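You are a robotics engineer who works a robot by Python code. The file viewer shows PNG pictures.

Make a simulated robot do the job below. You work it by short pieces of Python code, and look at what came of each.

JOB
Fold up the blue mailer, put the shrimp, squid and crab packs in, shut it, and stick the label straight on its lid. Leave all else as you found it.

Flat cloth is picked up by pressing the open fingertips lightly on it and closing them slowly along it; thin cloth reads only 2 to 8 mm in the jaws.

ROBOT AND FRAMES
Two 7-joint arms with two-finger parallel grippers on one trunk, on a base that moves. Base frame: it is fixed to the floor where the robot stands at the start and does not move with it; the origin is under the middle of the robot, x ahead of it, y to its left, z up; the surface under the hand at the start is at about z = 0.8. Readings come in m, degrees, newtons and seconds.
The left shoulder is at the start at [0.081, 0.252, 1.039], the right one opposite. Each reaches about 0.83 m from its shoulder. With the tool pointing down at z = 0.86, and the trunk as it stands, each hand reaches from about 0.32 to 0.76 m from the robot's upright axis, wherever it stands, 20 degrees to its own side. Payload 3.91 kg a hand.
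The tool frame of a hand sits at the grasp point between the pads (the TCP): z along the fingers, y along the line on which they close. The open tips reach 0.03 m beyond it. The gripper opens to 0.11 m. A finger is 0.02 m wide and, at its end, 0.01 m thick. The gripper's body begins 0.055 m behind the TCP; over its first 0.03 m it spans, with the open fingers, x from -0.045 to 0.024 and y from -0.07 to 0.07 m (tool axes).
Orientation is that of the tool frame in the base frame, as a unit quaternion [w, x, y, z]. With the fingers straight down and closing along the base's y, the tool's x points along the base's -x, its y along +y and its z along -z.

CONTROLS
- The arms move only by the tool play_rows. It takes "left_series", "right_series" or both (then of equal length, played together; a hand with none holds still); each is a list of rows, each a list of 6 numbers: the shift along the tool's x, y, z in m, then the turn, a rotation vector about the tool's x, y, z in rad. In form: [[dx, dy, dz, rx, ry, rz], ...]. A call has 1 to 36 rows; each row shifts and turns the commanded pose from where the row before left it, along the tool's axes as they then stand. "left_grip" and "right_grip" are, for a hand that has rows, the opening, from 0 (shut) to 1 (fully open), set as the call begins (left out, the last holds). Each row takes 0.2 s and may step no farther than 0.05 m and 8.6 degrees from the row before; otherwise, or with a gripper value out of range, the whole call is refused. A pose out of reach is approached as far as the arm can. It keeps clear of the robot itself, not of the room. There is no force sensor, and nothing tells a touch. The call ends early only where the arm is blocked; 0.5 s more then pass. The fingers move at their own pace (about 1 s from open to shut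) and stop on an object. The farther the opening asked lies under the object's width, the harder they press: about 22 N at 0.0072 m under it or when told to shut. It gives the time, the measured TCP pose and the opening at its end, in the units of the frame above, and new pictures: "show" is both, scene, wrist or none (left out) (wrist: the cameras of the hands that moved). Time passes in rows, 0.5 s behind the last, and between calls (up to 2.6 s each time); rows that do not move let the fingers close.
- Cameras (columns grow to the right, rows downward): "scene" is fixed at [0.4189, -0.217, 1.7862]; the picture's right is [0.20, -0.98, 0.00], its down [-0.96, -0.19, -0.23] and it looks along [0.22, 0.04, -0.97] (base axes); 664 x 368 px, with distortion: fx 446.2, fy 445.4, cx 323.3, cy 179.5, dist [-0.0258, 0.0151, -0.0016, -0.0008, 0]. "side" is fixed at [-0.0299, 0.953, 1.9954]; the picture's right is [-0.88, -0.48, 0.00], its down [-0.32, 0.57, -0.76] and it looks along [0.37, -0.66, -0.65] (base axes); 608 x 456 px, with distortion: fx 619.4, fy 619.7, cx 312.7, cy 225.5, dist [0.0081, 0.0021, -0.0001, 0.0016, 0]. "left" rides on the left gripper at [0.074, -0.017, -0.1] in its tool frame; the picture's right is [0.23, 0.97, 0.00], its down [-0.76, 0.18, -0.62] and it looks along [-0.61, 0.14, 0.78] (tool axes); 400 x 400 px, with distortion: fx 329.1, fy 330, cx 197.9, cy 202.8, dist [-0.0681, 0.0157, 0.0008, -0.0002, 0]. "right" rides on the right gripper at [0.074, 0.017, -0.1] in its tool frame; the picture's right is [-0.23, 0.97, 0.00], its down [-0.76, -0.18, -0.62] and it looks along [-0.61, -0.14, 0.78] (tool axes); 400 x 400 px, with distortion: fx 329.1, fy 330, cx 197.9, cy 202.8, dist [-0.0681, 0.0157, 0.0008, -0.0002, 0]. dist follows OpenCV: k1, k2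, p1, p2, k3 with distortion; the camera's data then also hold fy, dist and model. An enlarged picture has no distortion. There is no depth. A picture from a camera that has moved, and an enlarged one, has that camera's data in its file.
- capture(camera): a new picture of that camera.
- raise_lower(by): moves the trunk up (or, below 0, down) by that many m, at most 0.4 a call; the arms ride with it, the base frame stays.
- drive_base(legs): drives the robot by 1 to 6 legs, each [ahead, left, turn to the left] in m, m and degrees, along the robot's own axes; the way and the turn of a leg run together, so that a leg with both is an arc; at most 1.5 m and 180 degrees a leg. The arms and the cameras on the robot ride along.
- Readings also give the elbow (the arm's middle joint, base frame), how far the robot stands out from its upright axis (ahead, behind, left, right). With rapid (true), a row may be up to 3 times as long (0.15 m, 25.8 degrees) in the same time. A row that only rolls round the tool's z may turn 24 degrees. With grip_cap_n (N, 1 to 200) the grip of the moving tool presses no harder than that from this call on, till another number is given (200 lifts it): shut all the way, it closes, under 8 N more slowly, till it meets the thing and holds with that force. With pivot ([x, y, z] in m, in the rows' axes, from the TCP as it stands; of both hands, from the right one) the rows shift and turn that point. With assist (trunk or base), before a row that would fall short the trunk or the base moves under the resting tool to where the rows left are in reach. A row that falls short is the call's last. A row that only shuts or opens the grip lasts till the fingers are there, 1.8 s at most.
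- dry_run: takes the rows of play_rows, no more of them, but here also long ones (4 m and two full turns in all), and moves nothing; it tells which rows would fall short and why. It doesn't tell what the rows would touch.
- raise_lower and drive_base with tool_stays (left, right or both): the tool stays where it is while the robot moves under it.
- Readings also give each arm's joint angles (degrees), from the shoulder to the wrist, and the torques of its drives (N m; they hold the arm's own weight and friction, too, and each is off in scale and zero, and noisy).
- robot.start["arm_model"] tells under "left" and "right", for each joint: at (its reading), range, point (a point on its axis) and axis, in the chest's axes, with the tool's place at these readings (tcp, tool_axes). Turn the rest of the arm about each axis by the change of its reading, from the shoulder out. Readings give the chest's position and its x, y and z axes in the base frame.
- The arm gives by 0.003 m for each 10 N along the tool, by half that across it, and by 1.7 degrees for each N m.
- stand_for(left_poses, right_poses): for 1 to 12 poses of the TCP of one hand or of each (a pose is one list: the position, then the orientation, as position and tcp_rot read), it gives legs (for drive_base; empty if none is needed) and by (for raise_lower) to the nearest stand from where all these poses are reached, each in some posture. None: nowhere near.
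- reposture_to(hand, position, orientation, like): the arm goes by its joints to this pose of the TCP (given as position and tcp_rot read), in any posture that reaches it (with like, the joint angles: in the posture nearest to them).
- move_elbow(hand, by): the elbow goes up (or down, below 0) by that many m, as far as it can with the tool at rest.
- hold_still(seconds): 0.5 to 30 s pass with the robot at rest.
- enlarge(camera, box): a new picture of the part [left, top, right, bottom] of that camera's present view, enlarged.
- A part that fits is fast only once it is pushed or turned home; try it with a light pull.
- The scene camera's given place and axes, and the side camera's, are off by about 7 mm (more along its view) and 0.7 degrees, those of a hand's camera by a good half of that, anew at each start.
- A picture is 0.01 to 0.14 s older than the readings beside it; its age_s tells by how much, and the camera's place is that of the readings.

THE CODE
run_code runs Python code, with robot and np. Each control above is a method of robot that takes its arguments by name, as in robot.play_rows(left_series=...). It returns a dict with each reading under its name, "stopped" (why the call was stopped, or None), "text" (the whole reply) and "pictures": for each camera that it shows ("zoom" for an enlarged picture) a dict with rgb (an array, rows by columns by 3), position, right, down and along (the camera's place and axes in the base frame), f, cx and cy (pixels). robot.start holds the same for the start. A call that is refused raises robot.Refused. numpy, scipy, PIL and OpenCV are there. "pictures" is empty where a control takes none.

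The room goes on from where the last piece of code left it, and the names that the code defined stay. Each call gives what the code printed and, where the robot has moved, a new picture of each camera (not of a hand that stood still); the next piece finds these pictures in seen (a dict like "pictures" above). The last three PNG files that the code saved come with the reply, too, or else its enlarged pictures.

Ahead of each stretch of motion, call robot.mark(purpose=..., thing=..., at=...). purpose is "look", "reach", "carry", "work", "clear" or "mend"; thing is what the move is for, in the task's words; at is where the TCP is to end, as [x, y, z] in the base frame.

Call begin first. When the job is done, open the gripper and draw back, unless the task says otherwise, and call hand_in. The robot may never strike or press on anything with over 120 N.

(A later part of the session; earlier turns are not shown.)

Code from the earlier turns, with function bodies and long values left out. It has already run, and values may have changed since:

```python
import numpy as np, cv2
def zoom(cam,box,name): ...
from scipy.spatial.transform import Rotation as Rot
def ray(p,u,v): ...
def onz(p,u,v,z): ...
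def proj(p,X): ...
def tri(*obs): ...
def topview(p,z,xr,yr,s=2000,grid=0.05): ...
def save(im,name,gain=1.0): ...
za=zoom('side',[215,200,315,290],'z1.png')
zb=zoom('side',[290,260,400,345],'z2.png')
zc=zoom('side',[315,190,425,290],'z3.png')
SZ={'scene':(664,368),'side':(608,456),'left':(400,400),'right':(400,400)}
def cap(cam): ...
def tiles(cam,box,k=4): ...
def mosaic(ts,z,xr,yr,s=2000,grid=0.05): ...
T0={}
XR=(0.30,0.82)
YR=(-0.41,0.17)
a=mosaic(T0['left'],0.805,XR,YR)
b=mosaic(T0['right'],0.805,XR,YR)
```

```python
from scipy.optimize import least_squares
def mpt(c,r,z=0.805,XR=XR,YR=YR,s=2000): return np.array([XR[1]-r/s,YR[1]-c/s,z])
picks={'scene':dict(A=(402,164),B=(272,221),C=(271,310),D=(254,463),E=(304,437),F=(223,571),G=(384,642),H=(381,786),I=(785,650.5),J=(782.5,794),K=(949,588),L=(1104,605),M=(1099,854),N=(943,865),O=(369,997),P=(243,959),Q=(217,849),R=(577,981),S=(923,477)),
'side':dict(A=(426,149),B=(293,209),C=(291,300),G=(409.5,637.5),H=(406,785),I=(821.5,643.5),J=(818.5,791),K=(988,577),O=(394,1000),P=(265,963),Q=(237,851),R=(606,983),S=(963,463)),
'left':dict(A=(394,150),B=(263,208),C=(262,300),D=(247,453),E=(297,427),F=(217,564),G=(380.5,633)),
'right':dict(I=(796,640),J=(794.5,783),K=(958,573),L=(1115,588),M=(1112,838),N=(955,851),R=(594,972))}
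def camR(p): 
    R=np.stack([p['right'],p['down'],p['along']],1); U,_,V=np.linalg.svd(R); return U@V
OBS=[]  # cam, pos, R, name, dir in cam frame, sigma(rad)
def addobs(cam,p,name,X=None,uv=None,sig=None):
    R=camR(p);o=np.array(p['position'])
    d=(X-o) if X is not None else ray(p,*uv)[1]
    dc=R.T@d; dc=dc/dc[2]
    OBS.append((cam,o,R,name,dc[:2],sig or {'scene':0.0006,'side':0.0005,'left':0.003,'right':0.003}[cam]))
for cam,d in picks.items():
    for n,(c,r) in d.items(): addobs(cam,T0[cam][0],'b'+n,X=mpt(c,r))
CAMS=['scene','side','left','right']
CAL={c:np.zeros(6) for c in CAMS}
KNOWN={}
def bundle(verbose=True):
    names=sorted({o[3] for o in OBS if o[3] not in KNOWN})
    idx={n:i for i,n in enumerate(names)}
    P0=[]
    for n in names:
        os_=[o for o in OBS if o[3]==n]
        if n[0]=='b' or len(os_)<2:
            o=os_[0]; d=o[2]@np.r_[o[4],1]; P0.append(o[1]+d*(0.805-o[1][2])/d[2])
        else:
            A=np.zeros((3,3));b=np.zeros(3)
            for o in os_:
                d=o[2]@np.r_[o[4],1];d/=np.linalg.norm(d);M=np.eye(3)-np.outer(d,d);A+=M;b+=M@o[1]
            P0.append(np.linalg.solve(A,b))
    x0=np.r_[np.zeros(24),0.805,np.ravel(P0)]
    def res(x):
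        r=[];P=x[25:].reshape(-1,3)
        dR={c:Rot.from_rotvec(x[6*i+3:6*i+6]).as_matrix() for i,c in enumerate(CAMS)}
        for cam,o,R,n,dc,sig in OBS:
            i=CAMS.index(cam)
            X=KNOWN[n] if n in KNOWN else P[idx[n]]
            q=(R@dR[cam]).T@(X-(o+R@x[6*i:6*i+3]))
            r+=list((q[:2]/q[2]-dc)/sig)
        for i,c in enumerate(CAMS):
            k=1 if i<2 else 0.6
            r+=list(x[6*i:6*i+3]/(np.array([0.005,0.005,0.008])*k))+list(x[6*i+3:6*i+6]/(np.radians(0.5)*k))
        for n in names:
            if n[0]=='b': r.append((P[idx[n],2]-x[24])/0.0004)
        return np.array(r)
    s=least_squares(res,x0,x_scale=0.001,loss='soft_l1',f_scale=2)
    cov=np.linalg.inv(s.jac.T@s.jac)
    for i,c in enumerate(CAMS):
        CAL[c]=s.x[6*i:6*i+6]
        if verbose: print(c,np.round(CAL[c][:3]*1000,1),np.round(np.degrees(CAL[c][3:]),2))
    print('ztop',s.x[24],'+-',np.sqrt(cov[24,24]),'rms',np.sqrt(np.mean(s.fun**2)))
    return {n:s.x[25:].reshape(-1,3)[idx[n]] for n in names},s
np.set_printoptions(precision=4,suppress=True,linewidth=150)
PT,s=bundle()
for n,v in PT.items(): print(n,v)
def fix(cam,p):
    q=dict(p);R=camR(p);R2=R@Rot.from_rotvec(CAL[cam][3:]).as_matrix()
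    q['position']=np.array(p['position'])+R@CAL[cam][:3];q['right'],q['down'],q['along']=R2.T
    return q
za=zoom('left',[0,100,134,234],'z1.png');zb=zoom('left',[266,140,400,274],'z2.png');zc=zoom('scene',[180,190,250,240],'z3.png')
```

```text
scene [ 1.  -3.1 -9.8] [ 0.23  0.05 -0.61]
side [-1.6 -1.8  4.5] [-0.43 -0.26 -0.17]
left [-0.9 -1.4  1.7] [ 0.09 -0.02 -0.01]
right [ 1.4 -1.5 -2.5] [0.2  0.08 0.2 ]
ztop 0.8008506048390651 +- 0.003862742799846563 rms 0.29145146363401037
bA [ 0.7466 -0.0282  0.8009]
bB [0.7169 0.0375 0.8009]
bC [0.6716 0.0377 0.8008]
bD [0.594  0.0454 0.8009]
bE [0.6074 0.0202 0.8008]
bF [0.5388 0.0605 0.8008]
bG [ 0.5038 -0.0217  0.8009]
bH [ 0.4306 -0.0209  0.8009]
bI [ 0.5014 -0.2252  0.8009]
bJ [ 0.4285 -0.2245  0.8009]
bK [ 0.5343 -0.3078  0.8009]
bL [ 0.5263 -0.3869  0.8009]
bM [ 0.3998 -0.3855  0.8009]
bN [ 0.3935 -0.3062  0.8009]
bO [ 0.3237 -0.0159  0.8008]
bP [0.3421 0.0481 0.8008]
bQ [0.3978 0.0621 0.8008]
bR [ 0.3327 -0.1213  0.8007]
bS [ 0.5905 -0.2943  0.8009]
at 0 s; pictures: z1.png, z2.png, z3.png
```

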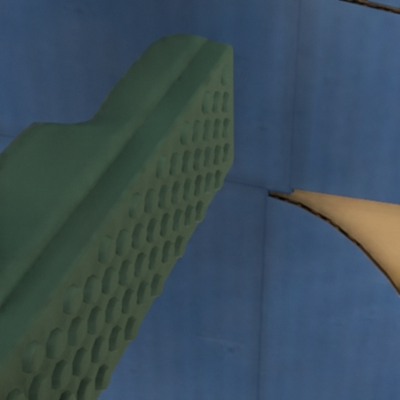

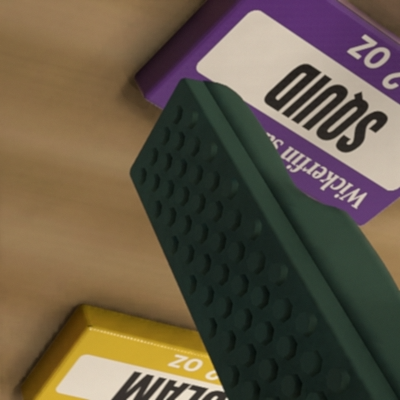

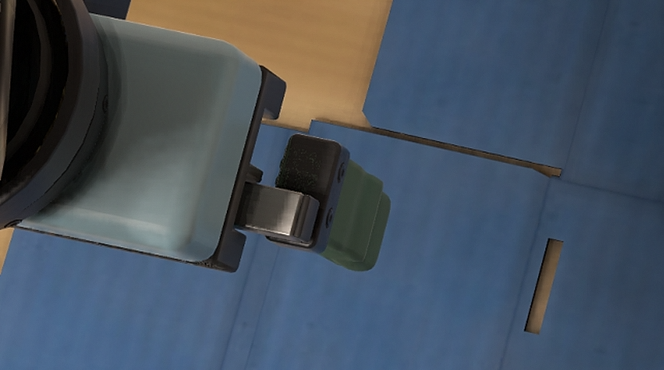

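```python
FZ={}
ims=[]
for cam,box in (('left',[25,95,105,175]),('left',[290,150,370,230]),('right',[35,150,115,230]),('right',[305,95,385,175])):
    p=robot.enlarge(camera=cam,box=box)['pictures']['zoom']; FZ[(cam,box[0])]=p; ims.append(p['rgb'])
save(np.vstack([np.hstack(ims[:2]),np.hstack(ims[2:])]),'z1.png',1.5)
r=robot.start
def qR(q): return Rot.from_quat([q[1],q[2],q[3],q[0]]).as_matrix()
for (cam,b),p in FZ.items():
    P=np.array(r[cam+'_position']);R=qR(r[cam+'_tcp_rot'])
    pts=[P+R@np.array([x,y,0.03]) for y in(-0.055,0.055) for x in (-0.01,0.01)]
    print(cam,b,np.round(proj(p,pts),0).tolist(),np.round(proj(fix(cam,p),pts),0).tolist())
print(r['text'])
print(r['left_position'],r['left_tcp_rot'])
```

```text
left 25 [[227.0, 266.0], [224.0, 62.0], [1333.0, 483.0], [1421.0, 318.0]] [[230.0, 280.0], [228.0, 75.0], [1347.0, 498.0], [1437.0, 333.0]]
left 290 [[-1071.0, -3.0], [-1074.0, -209.0], [46.0, 216.0], [135.0, 50.0]] [[-1068.0, 11.0], [-1070.0, -196.0], [61.0, 232.0], [152.0, 65.0]]
right 35 [[303.0, 224.0], [214.0, 59.0], [1410.0, 8.0], [1411.0, -194.0]] [[295.0, 246.0], [207.0, 86.0], [1381.0, 32.0], [1379.0, -165.0]]
right 305 [[-998.0, 489.0], [-1084.0, 329.0], [82.0, 279.0], [83.0, 81.0]] [[-1006.0, 511.0], [-1092.0, 354.0], [54.0, 302.0], [52.0, 110.0]]
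clock: 0.0
left_position: [0.4953, 0.0563, 0.9814]
left_tcp_rot: [0.0, 0.0, 1.0, 0.0]
left_grip_width: 0.11
left_joint angles: [121.5, 16.7, -64.3, 94.9, 90.1, -115.2, 77.9]
left_joint torques: [18.14, 0.98, 5.56, 0.17, -0.18, 0.26, 0.17]
left_elbow: [0.4077, 0.3206, 1.0392]
right_position: [0.346, -0.26, 0.9583]
right_tcp_rot: [0.0, 0.0, 1.0, 0.0]
right_grip_width: 0.1101
right_joint angles: [108.7, 58.8, -47.7, 138.0, 107.6, -115.2, 80.3]
right_joint torques: [13.37, 2.77, 5.98, -1.32, 0.02, 0.0, -0.1]
right_elbow: [0.2705, -0.525, 1.0072]
trunk travel left (down, up): [-0.3, 0.214]
robot x, y, heading: [0.0017, 0.0002, -0.3]
stands out: [0.541, 0.316, 0.393, 0.599]
chest position: [0.0629, 0.0009, 1.0505]
chest axes: [[0.8328, 0.0, -0.5536], [0.0, 1.0, 0.0], [0.5536, 0.0, 0.8328]]
[0.4953, 0.0563, 0.9814] [0.0, 0.0, 1.0, 0.0]
at 0 s; pictures: z1.png
```

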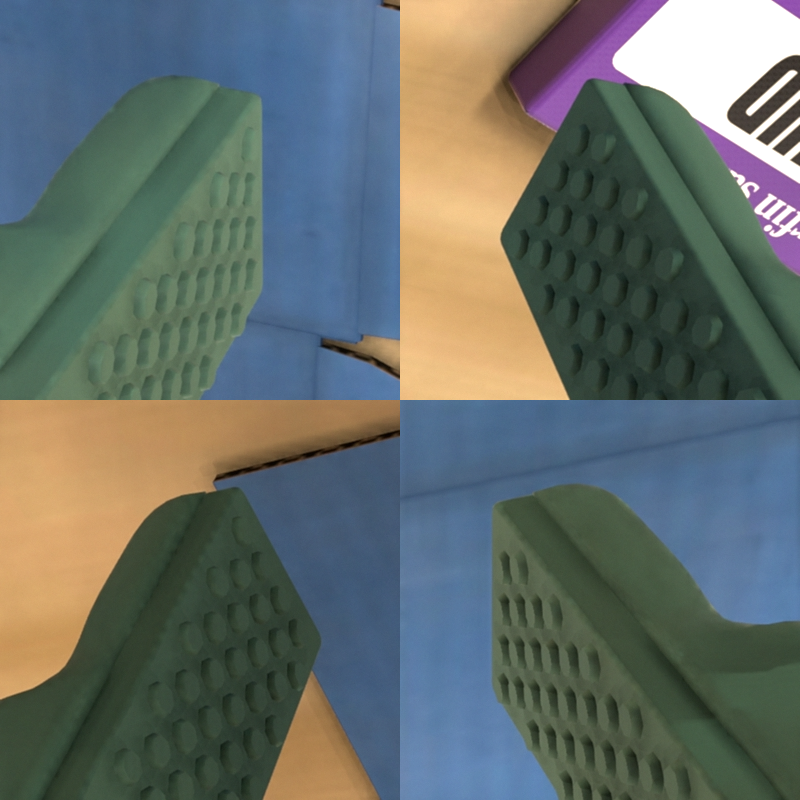

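```python
for (cam,b),y,uvs in ((('left',25),-0.055,[(263,292),(261,91)]),(('left',290),0.055,[(99,237),(190,75)]),(('right',35),-0.055,[(323,242),(238,84)]),(('right',305),0.055,[(92,296),(94,99)])):
    P=np.array(r[cam+'_position']);R=qR(r[cam+'_tcp_rot'])
    # express with the camera's nominal mount so that reading noise drops out
    p=FZ[(cam,b)]; Rc=camR(p)
    mount=np.array([0.074,-0.017 if cam=='left' else 0.017,-0.1])
    print(cam,R.T@(np.array(p['position'])-P))
    for x,uv in zip((-0.0097,0.0097),uvs):
        n='f%s%d%.2f'%(cam,b,x); KNOWN[n]=P+R@np.array([x,y,0.0297]); addobs(cam,p,n,uv=uv,sig=0.004)
PT,s=bundle()
for n,v in PT.items(): print(n,v)
```

```text
left [ 0.0724 -0.0157 -0.0987]
left [ 0.0724 -0.0157 -0.0987]
right [ 0.0742  0.0169 -0.0998]
right [ 0.0742  0.0169 -0.0998]
scene [  2.   -3.3 -10.2] [ 0.2   0.2  -0.59]
side [-1.4 -2.3  6.3] [-0.4  -0.23 -0.14]
left [-4.  -2.4  2.3] [ 0.03 -0.09  0.09]
right [-1.6 -0.8 -1.4] [ 0.27 -0.    0.24]
ztop 0.7997972542243996 +- 0.001473153827646125 rms 0.3285427601382148
bA [ 0.7474 -0.0318  0.7998]
bB [0.7177 0.0339 0.7998]
bC [0.6724 0.0342 0.7998]
bD [0.5947 0.042  0.7998]
bE [0.608  0.0168 0.7998]
bF [0.5394 0.0572 0.7998]
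bG [ 0.5043 -0.025   0.7998]
bH [ 0.4311 -0.0241  0.7998]
bI [ 0.5018 -0.2287  0.7998]
bJ [ 0.4289 -0.228   0.7998]
bK [ 0.5347 -0.3116  0.7998]
bL [ 0.5267 -0.3907  0.7998]
bM [ 0.4    -0.3893  0.7998]
bN [ 0.3937 -0.3098  0.7998]
bO [ 0.3241 -0.0191  0.7998]
bP [0.3426 0.0449 0.7998]
bQ [0.3984 0.0588 0.7997]
bR [ 0.3331 -0.1245  0.7997]
bS [ 0.5911 -0.298   0.7998]
at 0 s; pictures: none, as the robot has not moved
```

```python
def Rz(a): return Rot.from_euler('z',a,degrees=True).as_matrix()
def Ry(a): return Rot.from_euler('y',a,degrees=True).as_matrix()
def Rx(a): return Rot.from_euler('x',a,degrees=True).as_matrix()
BOX={'c':np.array([0.4665,-0.1265,0.800]),'yaw':-0.68}
def B(x,y,z=0): return BOX['c']+Rz(BOX['yaw'])@np.array([x,y,z],float)
def toB(P): return Rz(-BOX['yaw'])@(np.array(P)-BOX['c'])
def plane(ts,O,eu,ev,ur,vr,s=2000,grid=0.02):
    # picture: right = +u, up = +v
    W=int((ur[1]-ur[0])*s);H=int((vr[1]-vr[0])*s)
    U,V=np.meshgrid(ur[0]+np.arange(W)/s,vr[1]-np.arange(H)/s)
    P=np.array(O)+U.reshape(-1,1)*np.array(eu)+V.reshape(-1,1)*np.array(ev)
    acc=np.zeros((H,W,3));wt=np.zeros((H,W))
    for p in ts:
        uv=proj(p,P).astype(np.float32);u=uv[:,0].reshape(H,W);v=uv[:,1].reshape(H,W)
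        h,w=p['rgb'].shape[:2]
        m=np.clip(np.minimum(np.minimum(u,w-1-u),np.minimum(v,h-1-v)),0,40)
        acc+=cv2.remap(p['rgb'],u,v,cv2.INTER_CUBIC).astype(float)*m[...,None];wt+=m
    return (acc/np.maximum(wt,1e-6)[...,None]).astype(np.uint8).copy()
def btop(ts,z=0,xr=(-0.16,0.36),yr=(-0.28,0.28),s=2000,grid=0.02):
    R=Rz(BOX['yaw']); im=plane(ts,B(0,0,z),-R[:,1],R[:,0],(-yr[1],-yr[0]),xr,s)
    for x in np.arange(np.ceil(xr[0]/grid)*grid,xr[1],grid):
        q=int(round((xr[1]-x)*s)); cv2.line(im,(0,q),(12,q),(255,255,0),1); cv2.putText(im,'%d'%round(x*1000),(14,q+4),0,0.4,(255,255,0),1)
    for y in np.arange(np.ceil(yr[0]/grid)*grid,yr[1],grid):
        c=int(round((yr[1]-y)*s)); cv2.line(im,(c,0),(c,12),(255,255,0),1); cv2.putText(im,'%d'%round(y*1000),(c-14,24),0,0.35,(255,255,0),1)
    return im
im=btop([fix('scene',p) for p in T0['scene']]); save(im,'t1.png',1.5)

RD=np.diag([-1.,1,-1])  # fingers down, closing along y, camera toward the robot
ST=dict(robot.start)
CMD={h:[np.array(ST[h+'_position']),RD.copy()] for h in('left','right')}
def meas(h,r=None):
    r=r or ST; return np.array(r[h+'_position']),qR(r[h+'_tcp_rot'])
def rows_of(h,poses):
    p,R=CMD[h];rows=[]
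    for q,Q in poses:
        rows.append([float(v) for v in np.r_[R.T@(q-p),Rot.from_matrix(R.T@Q).as_rotvec()]]);p,R=q,Q
    return rows
def slerp(R0,R1,t): return R0@Rot.from_rotvec(t*Rot.from_matrix(R0.T@R1).as_rotvec()).as_matrix()
def path(start,wps,v=0.035,w=7.0,n=None,rnd=0.0):
    # polyline through the waypoints, corners rounded, eased at both ends
    pts=[start]+list(wps); D=[]
    for (a,A),(b,Bm) in zip(pts[:-1],pts[1:]):
        c=max(np.linalg.norm(b-a)/v,np.degrees(Rot.from_matrix(A.T@Bm).magnitude())/w,1e-6)
        k=max(2,int(c*20))
        D+=[(a+(b-a)*t,slerp(A,Bm,t),c/k) for t in np.arange(1,k+1)/k]
    P=np.array([start[0]]+[d[0] for d in D]);Rs=[start[1]]+[d[1] for d in D];S=np.r_[0,np.cumsum([d[2] for d in D])]
    tot=S[-1]
    if rnd>0:
        P2=P.copy()
        for i in range(len(P)):
            hw=min(rnd/v,S[i],tot-S[i])
            if hw>0:
                ss=np.linspace(S[i]-hw,S[i]+hw,15); P2[i]=[np.interp(ss,S,P[:,j]).mean() for j in range(3)]
        P=P2
    n=n or max(1,int(np.ceil(tot))+(1 if tot>2 else 0))
    wt=np.ones(n)
    if n>3: wt[0]=wt[-1]=0.5
    out=[]
    for s_ in np.cumsum(wt)/wt.sum()*tot:
        i=min(max(np.searchsorted(S,s_),1),len(S)-1);t=(s_-S[i-1])/(S[i]-S[i-1])
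        out.append((P[i-1]+(P[i]-P[i-1])*t,slerp(Rs[i-1],Rs[i],t)))
    out[-1]=(np.array(wps[-1][0],float),wps[-1][1])
    return out
def pad(l,n): return list(l)+[l[-1]]*(n-len(l))
def report():
    for h in('left','right'):
        p,R=meas(h);d=p-CMD[h][0];e=np.degrees(Rot.from_matrix(R@CMD[h][1].T).as_rotvec())
        print(h,'p',p,'meas-cmd mm',np.round(d*1000,1),'deg',np.round(e,1),'w',ST[h+'_grip_width'],'\n   q',ST[h+'_joint angles'],'tq',ST[h+'_joint torques'],'elb',ST[h+'_elbow'])
def play(L=None,R=None,lg=None,rg=None,quiet=False,**kw):
    global ST
    n=max(len(L or []),len(R or []))
    if L: L=pad(L,n)
    if R: R=pad(R,n)
    for i in range(0,n,36):
        a=dict(kw)
        if L: a['left_series']=rows_of('left',L[i:i+36])
        if R: a['right_series']=rows_of('right',R[i:i+36])
        if L and lg is not None: a['left_grip']=float(lg)
        if R and rg is not None: a['right_grip']=float(rg)
        ST=robot.play_rows(**a)
        if L: CMD['left']=list(L[i:i+36][-1])
        if R: CMD['right']=list(R[i:i+36][-1])
        if ST['stopped']:
            print('STOPPED',ST['stopped']);print(ST['text']);report();raise RuntimeError('stopped')
    if not quiet: print('t',ST['clock']);report()
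    return ST
def dry(L=None,R=None):
    n=max(len(L or []),len(R or []));a={}
    if L: a['left_series']=rows_of('left',pad(L,n))
    if R: a['right_series']=rows_of('right',pad(R,n))
    t=robot.dry_run(**a)['text'];print(t)
def tip(P,R,off=(0,0,0.03)): return (np.array(P,float)-R@np.array(off,float),R)
RB=Rz(BOX['yaw'])@RD
dry(L=path(CMD['left'],[tip(B(0.02,0.14,0.02),RB)]),R=path(CMD['right'],[tip(B(-0.16,-0.03,0.02),RB)]))
dry(R=[tip(B(0.36,-0.0,0.0),RB)])
```

```text
right hand would fall short: row 4, 5 (row 4: joint 4 at its end (1 is at the shoulder); short by 0.032 m and 0.0 degrees; the last pose is in reach with the trunk moved by 0.05 m; with assist the robot looks for a place from which the rows are in reach)
right hand would fall short: row 1 (row 1: the arm is stretched; short by 0.116 m and 0.0 degrees; no clear posture reaches the last pose from here; it does with the base 0.2 m ahead and 0.0 to the left; with assist the robot looks for a place from which the rows are in reach)
at 0 s; pictures: scene, side, t1.png
```

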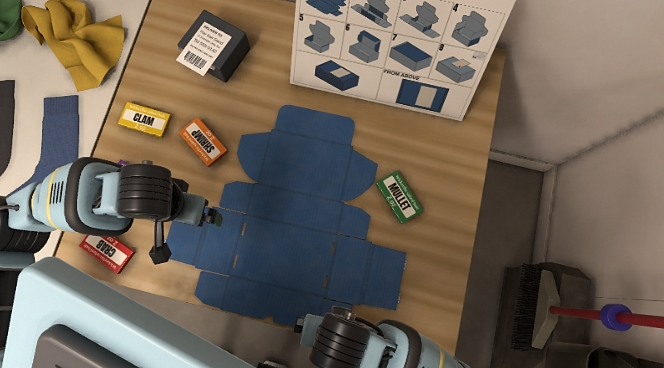

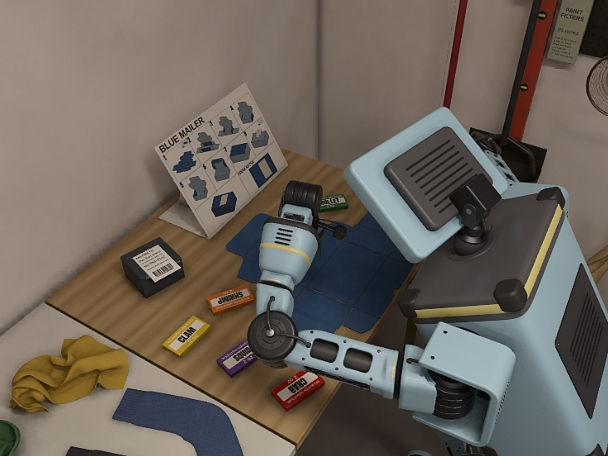

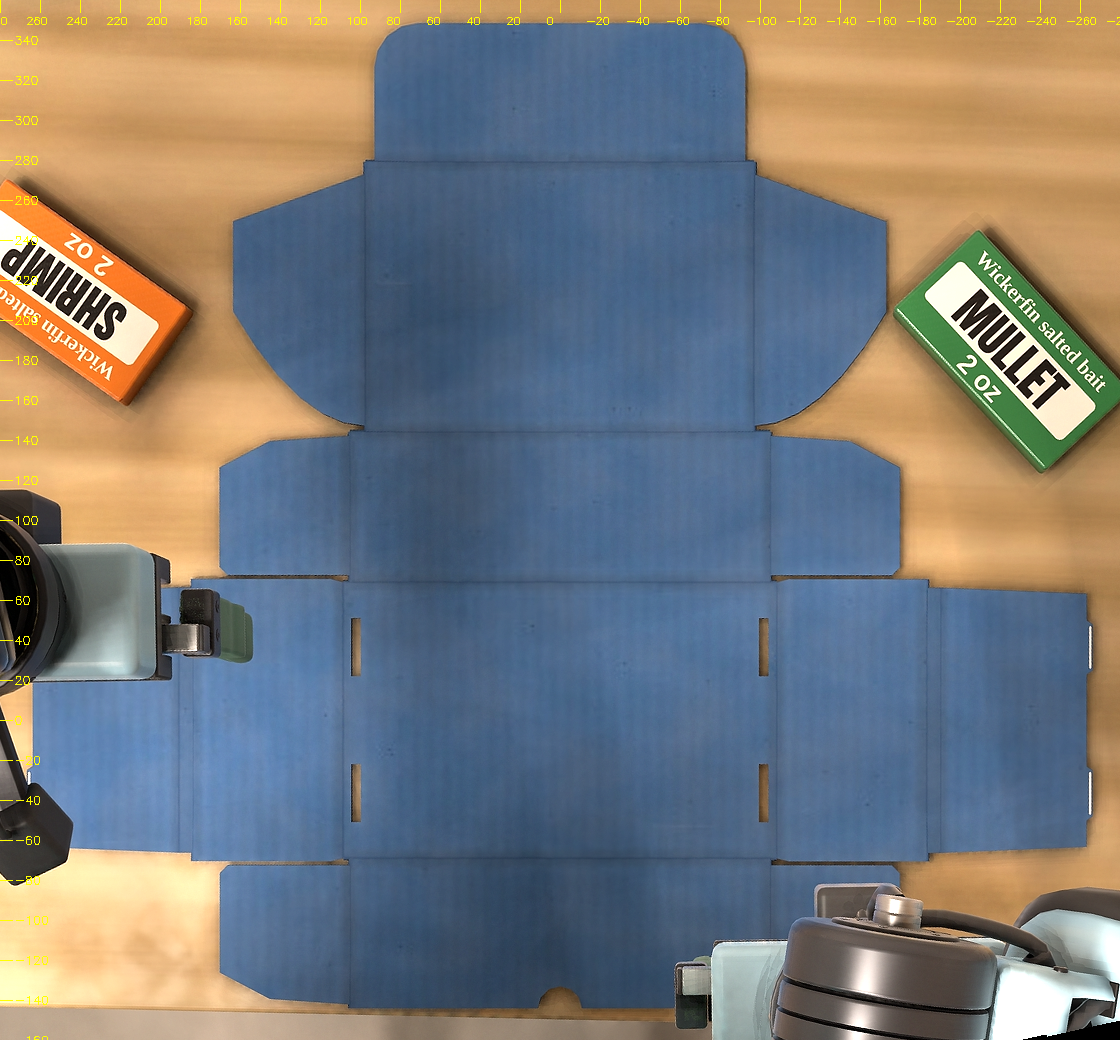

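```python
def Bm(x,y,z=0): return B(x/1000,y/1000,z/1000)
Lp=path(CMD['left'],[tip(Bm(-159,65,15),RB)])
Rp=path(CMD['right'],[tip(Bm(-5,-100,15),RB)])
dry(L=Lp,R=Rp)
dry(L=Lp+[tip(Bm(-152,65,-3),RB),tip(Bm(-140,65,38),RB),tip(Bm(-55,65,38),RB)],R=Rp+[tip(Bm(-5,-100,0),RB)])
dry(L=[tip(Bm(226,115,20),RB),tip(Bm(226,115,-3),RB),tip(Bm(226,97,30),RB),tip(Bm(100,97,140),Ry(-45)@RB)])
za=zoom('side',[290,330,480,456],'z1.png'); save(za['rgb'],'z1.png',2.5)
zb=zoom('scene',[260,280,420,368],'z2.png')
```

```text
every row is in reach
every row is in reach
left hand would fall short: row 1, 2, 3 (row 1: the arm is stretched; short by 0.036 m and 0.0 degrees; another posture of the arm reaches the last pose; with assist the robot looks for a place from which the rows are in reach)
at 0 s; pictures: scene, side, z1.png, z2.png
```

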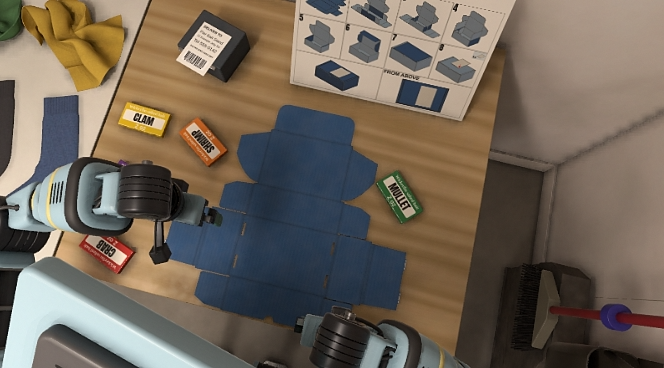

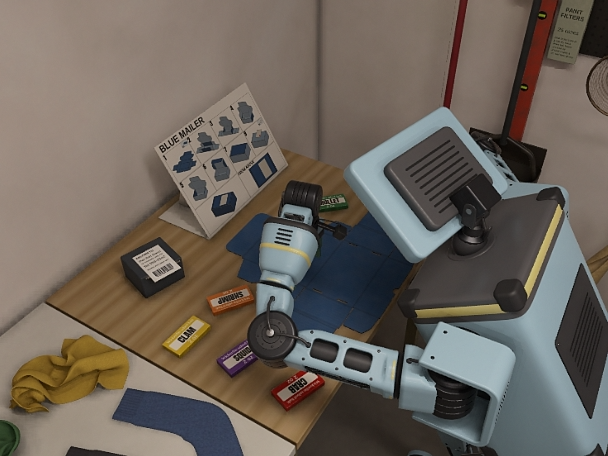

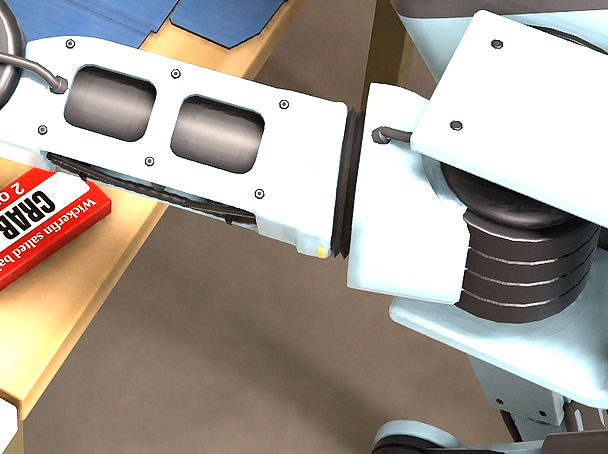

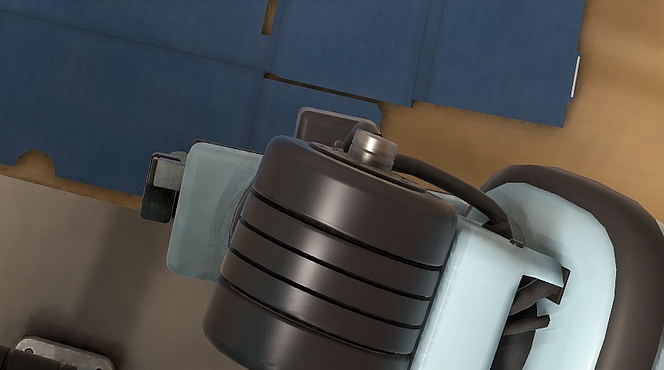

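```python
robot.mark(purpose='reach',thing='blue mailer',at=[float(v) for v in Lp[-1][0]])
Lp=path(CMD['left'],[tip(Bm(-159,65,15),RB)],n=9)
Rp=path(CMD['right'],[tip(Bm(-5,-100,15),RB)],n=9)
play(L=Lp,R=Rp,lg=0.3,rg=1.0)
```

```text
t 2.3
left p [ 0.3085 -0.0592  0.8464] meas-cmd mm [0.2 0.4 1.4] deg [ 0.3 -0.2  0.3] w 0.0334 
   q [121.2, 1.4, -88.9, 117.2, 88.3, -92.3, 115.3] tq [14.09, 0.91, 6.49, 0.4, -0.05, 0.31, 0.13] elb [0.4134, 0.231, 1.0297]
right p [ 0.4595 -0.2247  0.8449] meas-cmd mm [-0.8  1.7 -0.1] deg [-0.1  0.2  0.2] w 0.1101 
   q [107.1, 50.1, -70.9, 118.1, 83.8, -100.6, 66.2] tq [17.43, 3.04, 8.23, 0.83, -0.03, 0.1, -0.04] elb [0.3067, -0.4883, 0.9817]
at 2 s; pictures: scene, right, left, side
```

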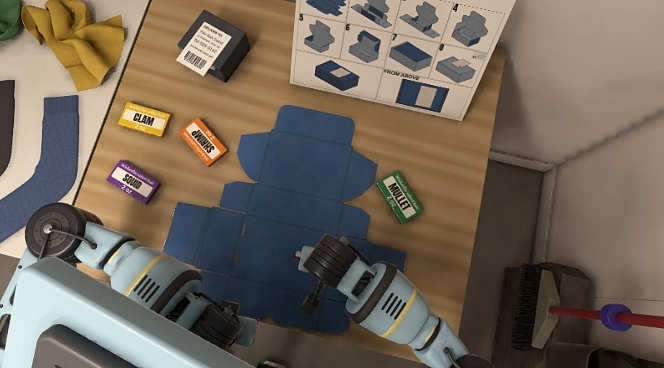

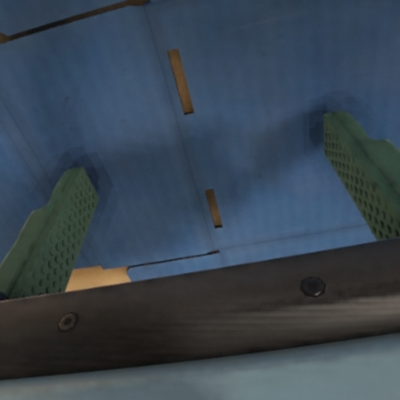

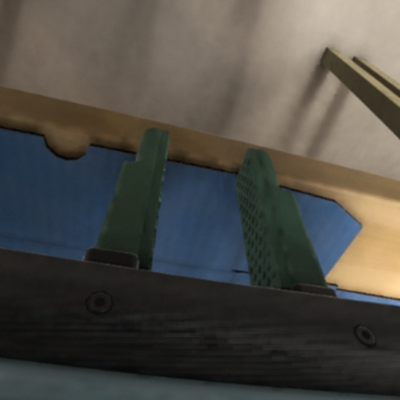

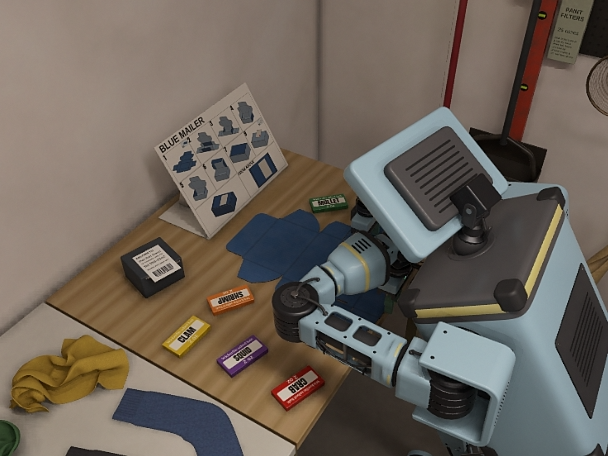

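```python
PAN={}
def addp(n,par,pt,ax,poly): PAN[n]=(par,np.array(pt,float),np.array(ax,float),np.array([(a,b,0) for a,b in poly],float))
addp('base',None,(0,0,0),(0,1,0),[(-69,-108.3),(69,-108.3),(69,108.3),(-69,108.3)])
addp('front','base',(-69,0,-1.3),(0,1,0),[(-69,-105.5),(-143.5,-105.5),(-143.5,-11),(-137,-8),(-133.5,0),(-137,8),(-143.5,11),(-143.5,105.5),(-69,105.5)])
addp('back','base',(69,0,-1.3),(0,-1,0),[(69,-105.5),(144.3,-105.5),(144.3,105.5),(69,105.5)])
addp('lid','back',(144.3,0,-1.3),(0,-1,0),[(144.3,-97.5),(279.5,-97.5),(279.5,97.5),(144.3,97.5)])
addp('tuck','lid',(279.5,0,-1.3),(0,-1,0),[(279.5,-93),(326,-93),(342,-86),(348.5,-70),(348.5,70),(342,86),(326,93),(279.5,93)])
for sd,sg in(('L',1),('R',-1)):
    m=lambda P:[(a,b*sg) for a,b in P]
    ear=[(72.5,105.3),(72.5,166),(76,170),(126,170),(139,144),(141.5,105.3)]
    addp('fe'+sd,'front',(0,105.3*sg,-1.3),(sg,0,0),m([(-a,b) for a,b in ear]))
    addp('be'+sd,'back',(0,105.3*sg,-1.3),(sg,0,0),m(ear))
    addp('fl'+sd,'lid',(0,97.3*sg,-1.3),(sg,0,0),m([(147.5,97.3),(152,114),(166,133),(185,151),(204,163.5),(249,163.5),(272,97.3)]))
    addp('out'+sd,'base',(0,108.3*sg,-1.3),(sg,0,0),m([(-70.5,108.3),(70.5,108.3),(70.5,184.3),(-70.5,184.3)]))
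    addp('roll'+sd,'out'+sd,(0,184.3*sg,-1.3),(sg,0,0),m([(-66,184.3),(66,184.3),(66,190.5),(-66,190.5)]))
    addp('in'+sd,'roll'+sd,(0,190.5*sg,-1.3),(sg,0,0),m([(-66,190.5),(66,190.5),(63.3,263.5),(49,263.5),(47,266),(26,266),(24,263.5),(-24,263.5),(-26,266),(-47,266),(-49,263.5),(-63.3,263.5)]))
    for k,(a,b) in enumerate(((22,51),(-51,-22))): addp('slot%d'%k+sd,'base',(0,0,0),(1,0,0),m([(a,99.7),(b,99.7),(b,104.3),(a,104.3)]))
ANG={n:0.0 for n in PAN}
def ptf(n,ang=None):
    ang=ang or ANG
    par,pt,ax,_=PAN[n]
    if par is None: return np.eye(3),np.zeros(3)
    Rp,tp=ptf(par,ang);R=Rot.from_rotvec(ax*np.radians(ang[n])).as_matrix()
    return Rp@R,Rp@(pt-R@pt)+tp
def ppt(n,P,ang=None):
    R,t=ptf(n,ang);q=np.atleast_2d(np.array(P,float))@R.T+t
    w=BOX['c']+(q/1000)@Rz(BOX['yaw']).T
    return w[0] if np.ndim(P)==1 else w
def overlay(p,ang=None,only=None,k=1,gain=1.3,col=(255,255,0)):
    im=np.clip(p['rgb']*gain,0,255).astype(np.uint8)
    if k!=1: im=cv2.resize(im,None,fx=k,fy=k,interpolation=cv2.INTER_CUBIC)
    im=im.copy()
    for n in (only or PAN):
        P=ppt(n,PAN[n][3],ang)
        for a,b in zip(P,np.roll(P,-1,0)):
            Q=a+np.linspace(0,1,8)[:,None]*(b-a)
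            Q=Q[(Q-p['position'])@p['along']>0.03]
            if len(Q)<2: continue
            uv=(proj(p,Q)+0.5)*k-0.5
            if np.abs(uv).max()>2e4: continue
            cv2.polylines(im,[np.round(uv*16).astype(np.int32)],False,col,1,cv2.LINE_AA,4)
    return im
def Z(cam,box=None):
    box=box or [0,0,*SZ[cam]]
    return fix(cam,robot.enlarge(camera=cam,box=[int(v) for v in box])['pictures']['zoom'])
pr=Z('right');pl=Z('left')
save(overlay(pr,k=2.5),'z1.png');save(overlay(pl,k=2.5),'z2.png')
for h,p in(('left',pl),('right',pr)):
    P,R=meas(h); p0=seen[h]; print(h,R.T@(p0['position']-P), p0['position'])
```

```text
left [ 0.0739 -0.0148 -0.0997] [ 0.2341 -0.0742  0.9457]
right [ 0.073   0.0154 -0.0998] [ 0.387  -0.2085  0.945 ]
at 2 s; pictures: z1.png, z2.png
```

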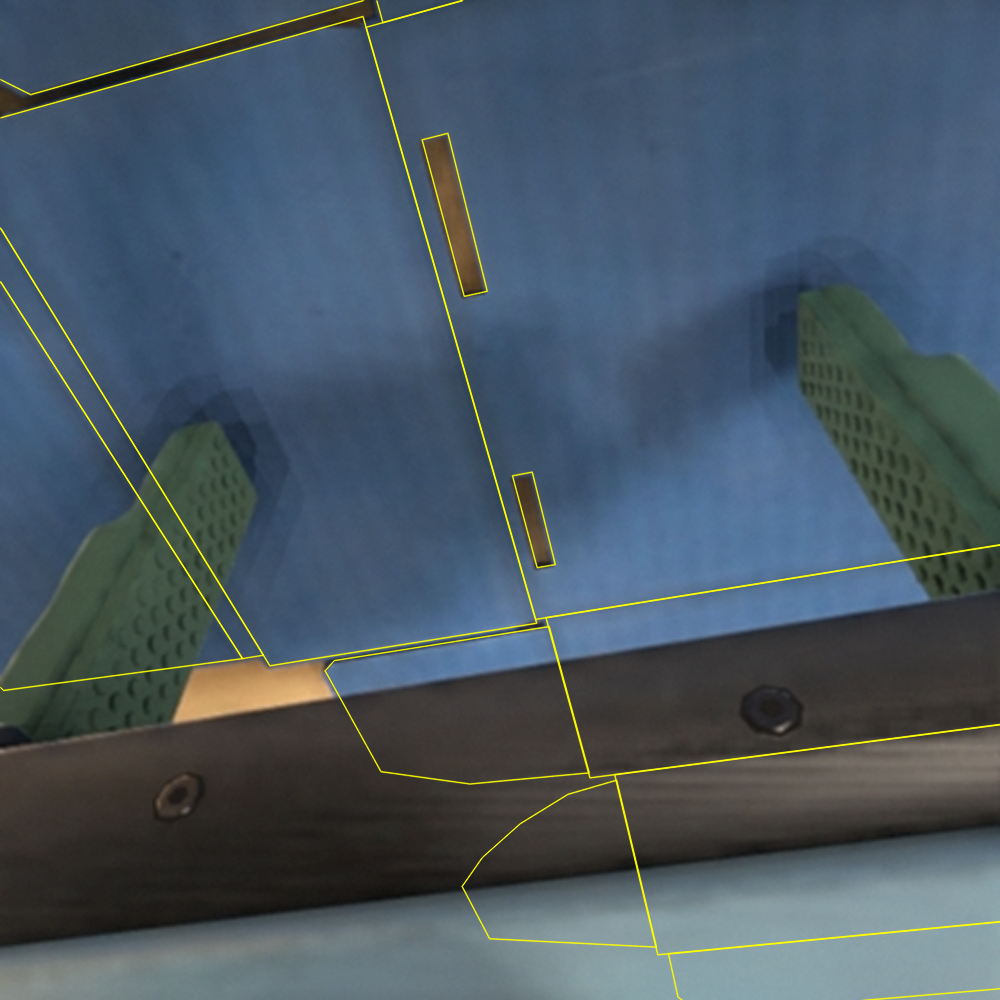

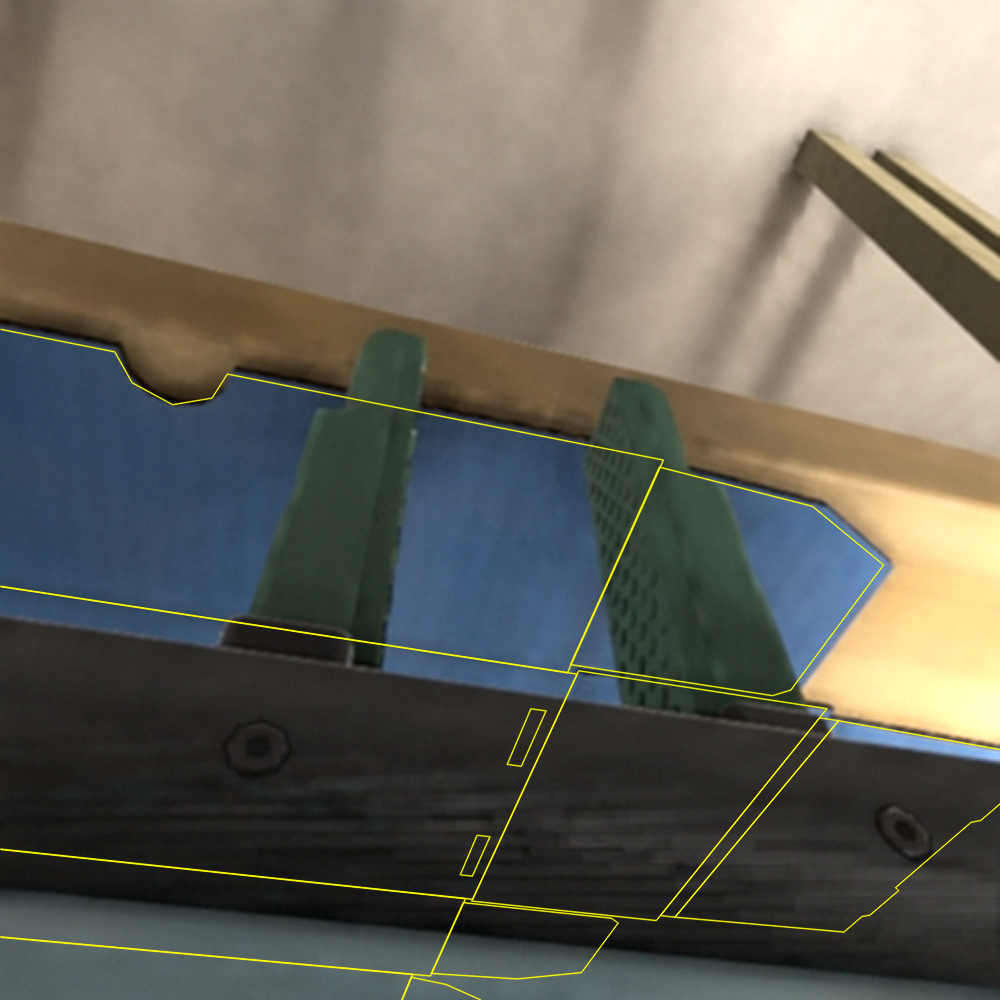

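```python
MOUNT={}
for h in('left','right'):
    p=fix(h,T0[h][0]);P=np.array(robot.start[h+'_position'])
    MOUNT[h]=(RD.T@(p['position']-P),RD.T@camR(p)); print(h,MOUNT[h][0])
def atcmd(h,p,pose=None):
    P,R=pose or CMD[h];q=dict(p);q['position']=P+R@MOUNT[h][0];q['right'],q['down'],q['along']=(R@MOUNT[h][1]).T;return q
save(overlay(atcmd('left',pl),k=2.5),'z2.png')
z=Z('left',[130,120,290,220]); save(overlay(atcmd('left',z),k=2.5),'z3.png')
```

```text
left [ 0.0719 -0.0197 -0.0954]
right [ 0.076   0.0156 -0.1004]
at 2 s; pictures: z2.png, z3.png
```

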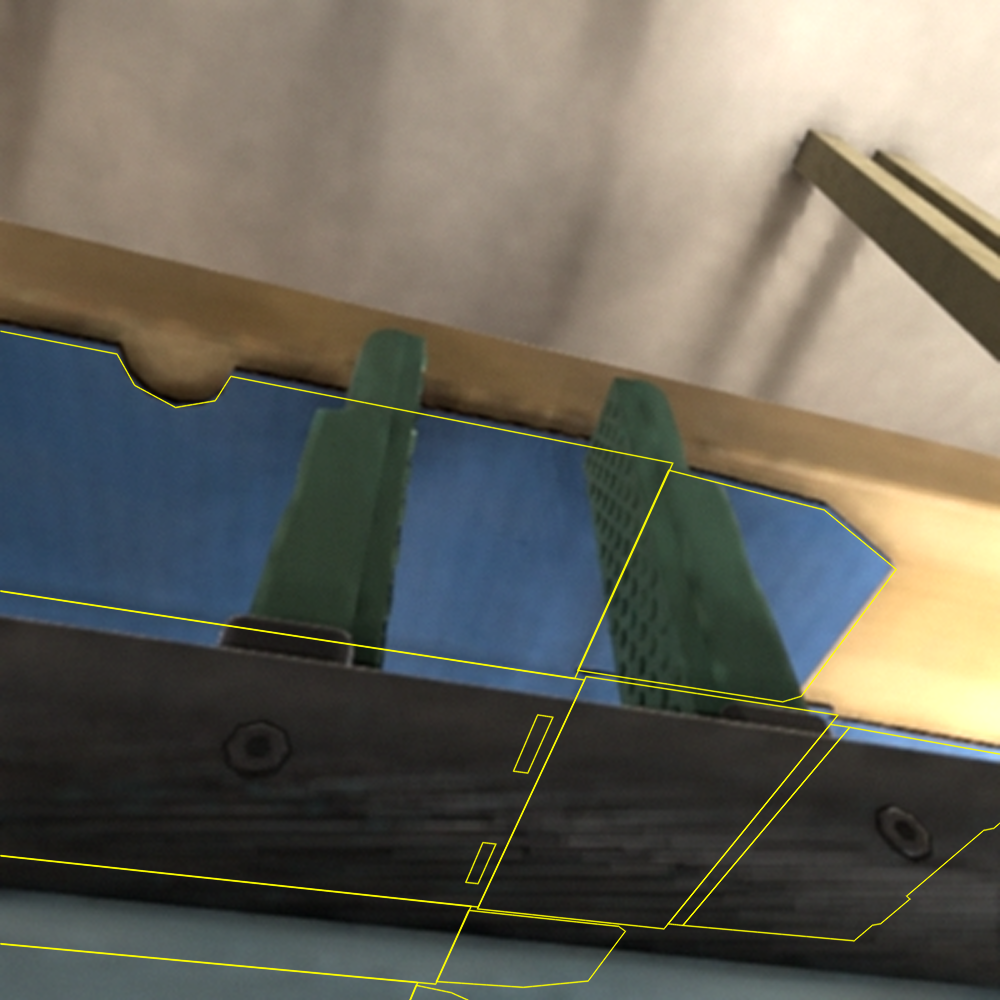

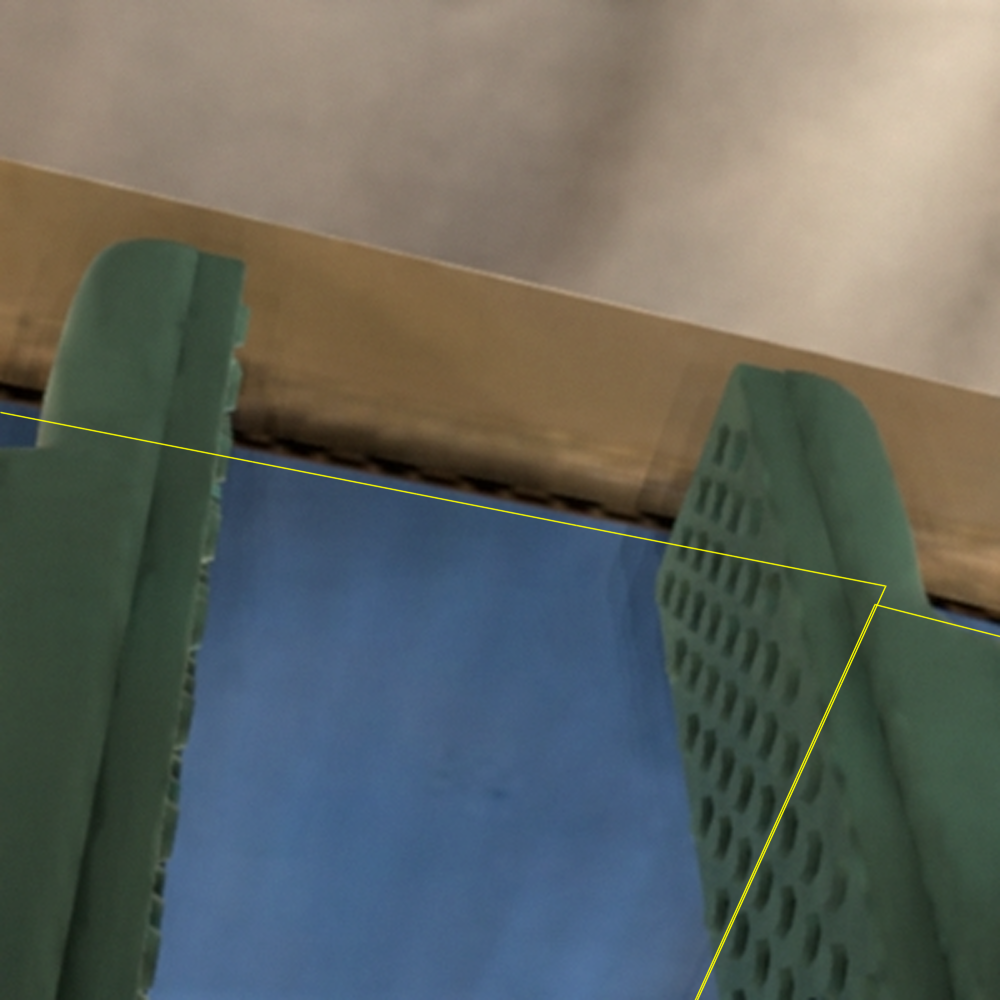

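```python
def mark(purpose,thing,pose): robot.mark(purpose=purpose,thing=thing,at=[round(float(v),4) for v in pose[0]])
Rp=path(CMD['right'],[tip(Bm(-5,-100,-2),RB)],n=3)
Lp=path(CMD['left'],[tip(Bm(-165,65,10),RB),tip(Bm(-165,65,-8),RB)],n=4,rnd=0.004)
Rp=Rp+[Rp[-1]]+path(Rp[-1],[tip(Bm(-17.5,-100,-2),RB)],n=3)
mark('work','blue mailer',Rp[-1])
play(L=Lp,R=Rp)
BOX['c']=Bm(-12.5,0,0)
pr=Z('right');pl=Z('left',[100,100,320,260])
save(overlay(pr,k=2),'z1.png');save(overlay(pl,k=2),'z2.png')
save(overlay(Z('scene',[150,90,420,340]),k=2),'z3.png')
```

```text
t 4.2
left p [ 0.3025 -0.0588  0.8216] meas-cmd mm [ 0.2  0.7 -0.4] deg [ 0.3 -0.2  0.3] w 0.0334 
   q [118.9, 1.0, -91.8, 117.6, 85.0, -90.8, 116.3] tq [14.21, 0.35, 5.86, 0.15, -0.09, 0.22, 0.02] elb [0.4126, 0.2298, 1.0111]
right p [ 0.4486 -0.2261  0.8331] meas-cmd mm [0.8 0.2 5.1] deg [ 0.1 -0.3 -0. ] w 0.1101 
   q [105.2, 51.4, -71.1, 120.8, 82.1, -99.3, 67.4] tq [9.75, 2.53, 2.39, 1.24, 0.9, -0.72, 0.0] elb [0.3053, -0.4909, 0.9787]
at 4 s; pictures: scene, right, left, side, z1.png, z2.png, z3.png
```

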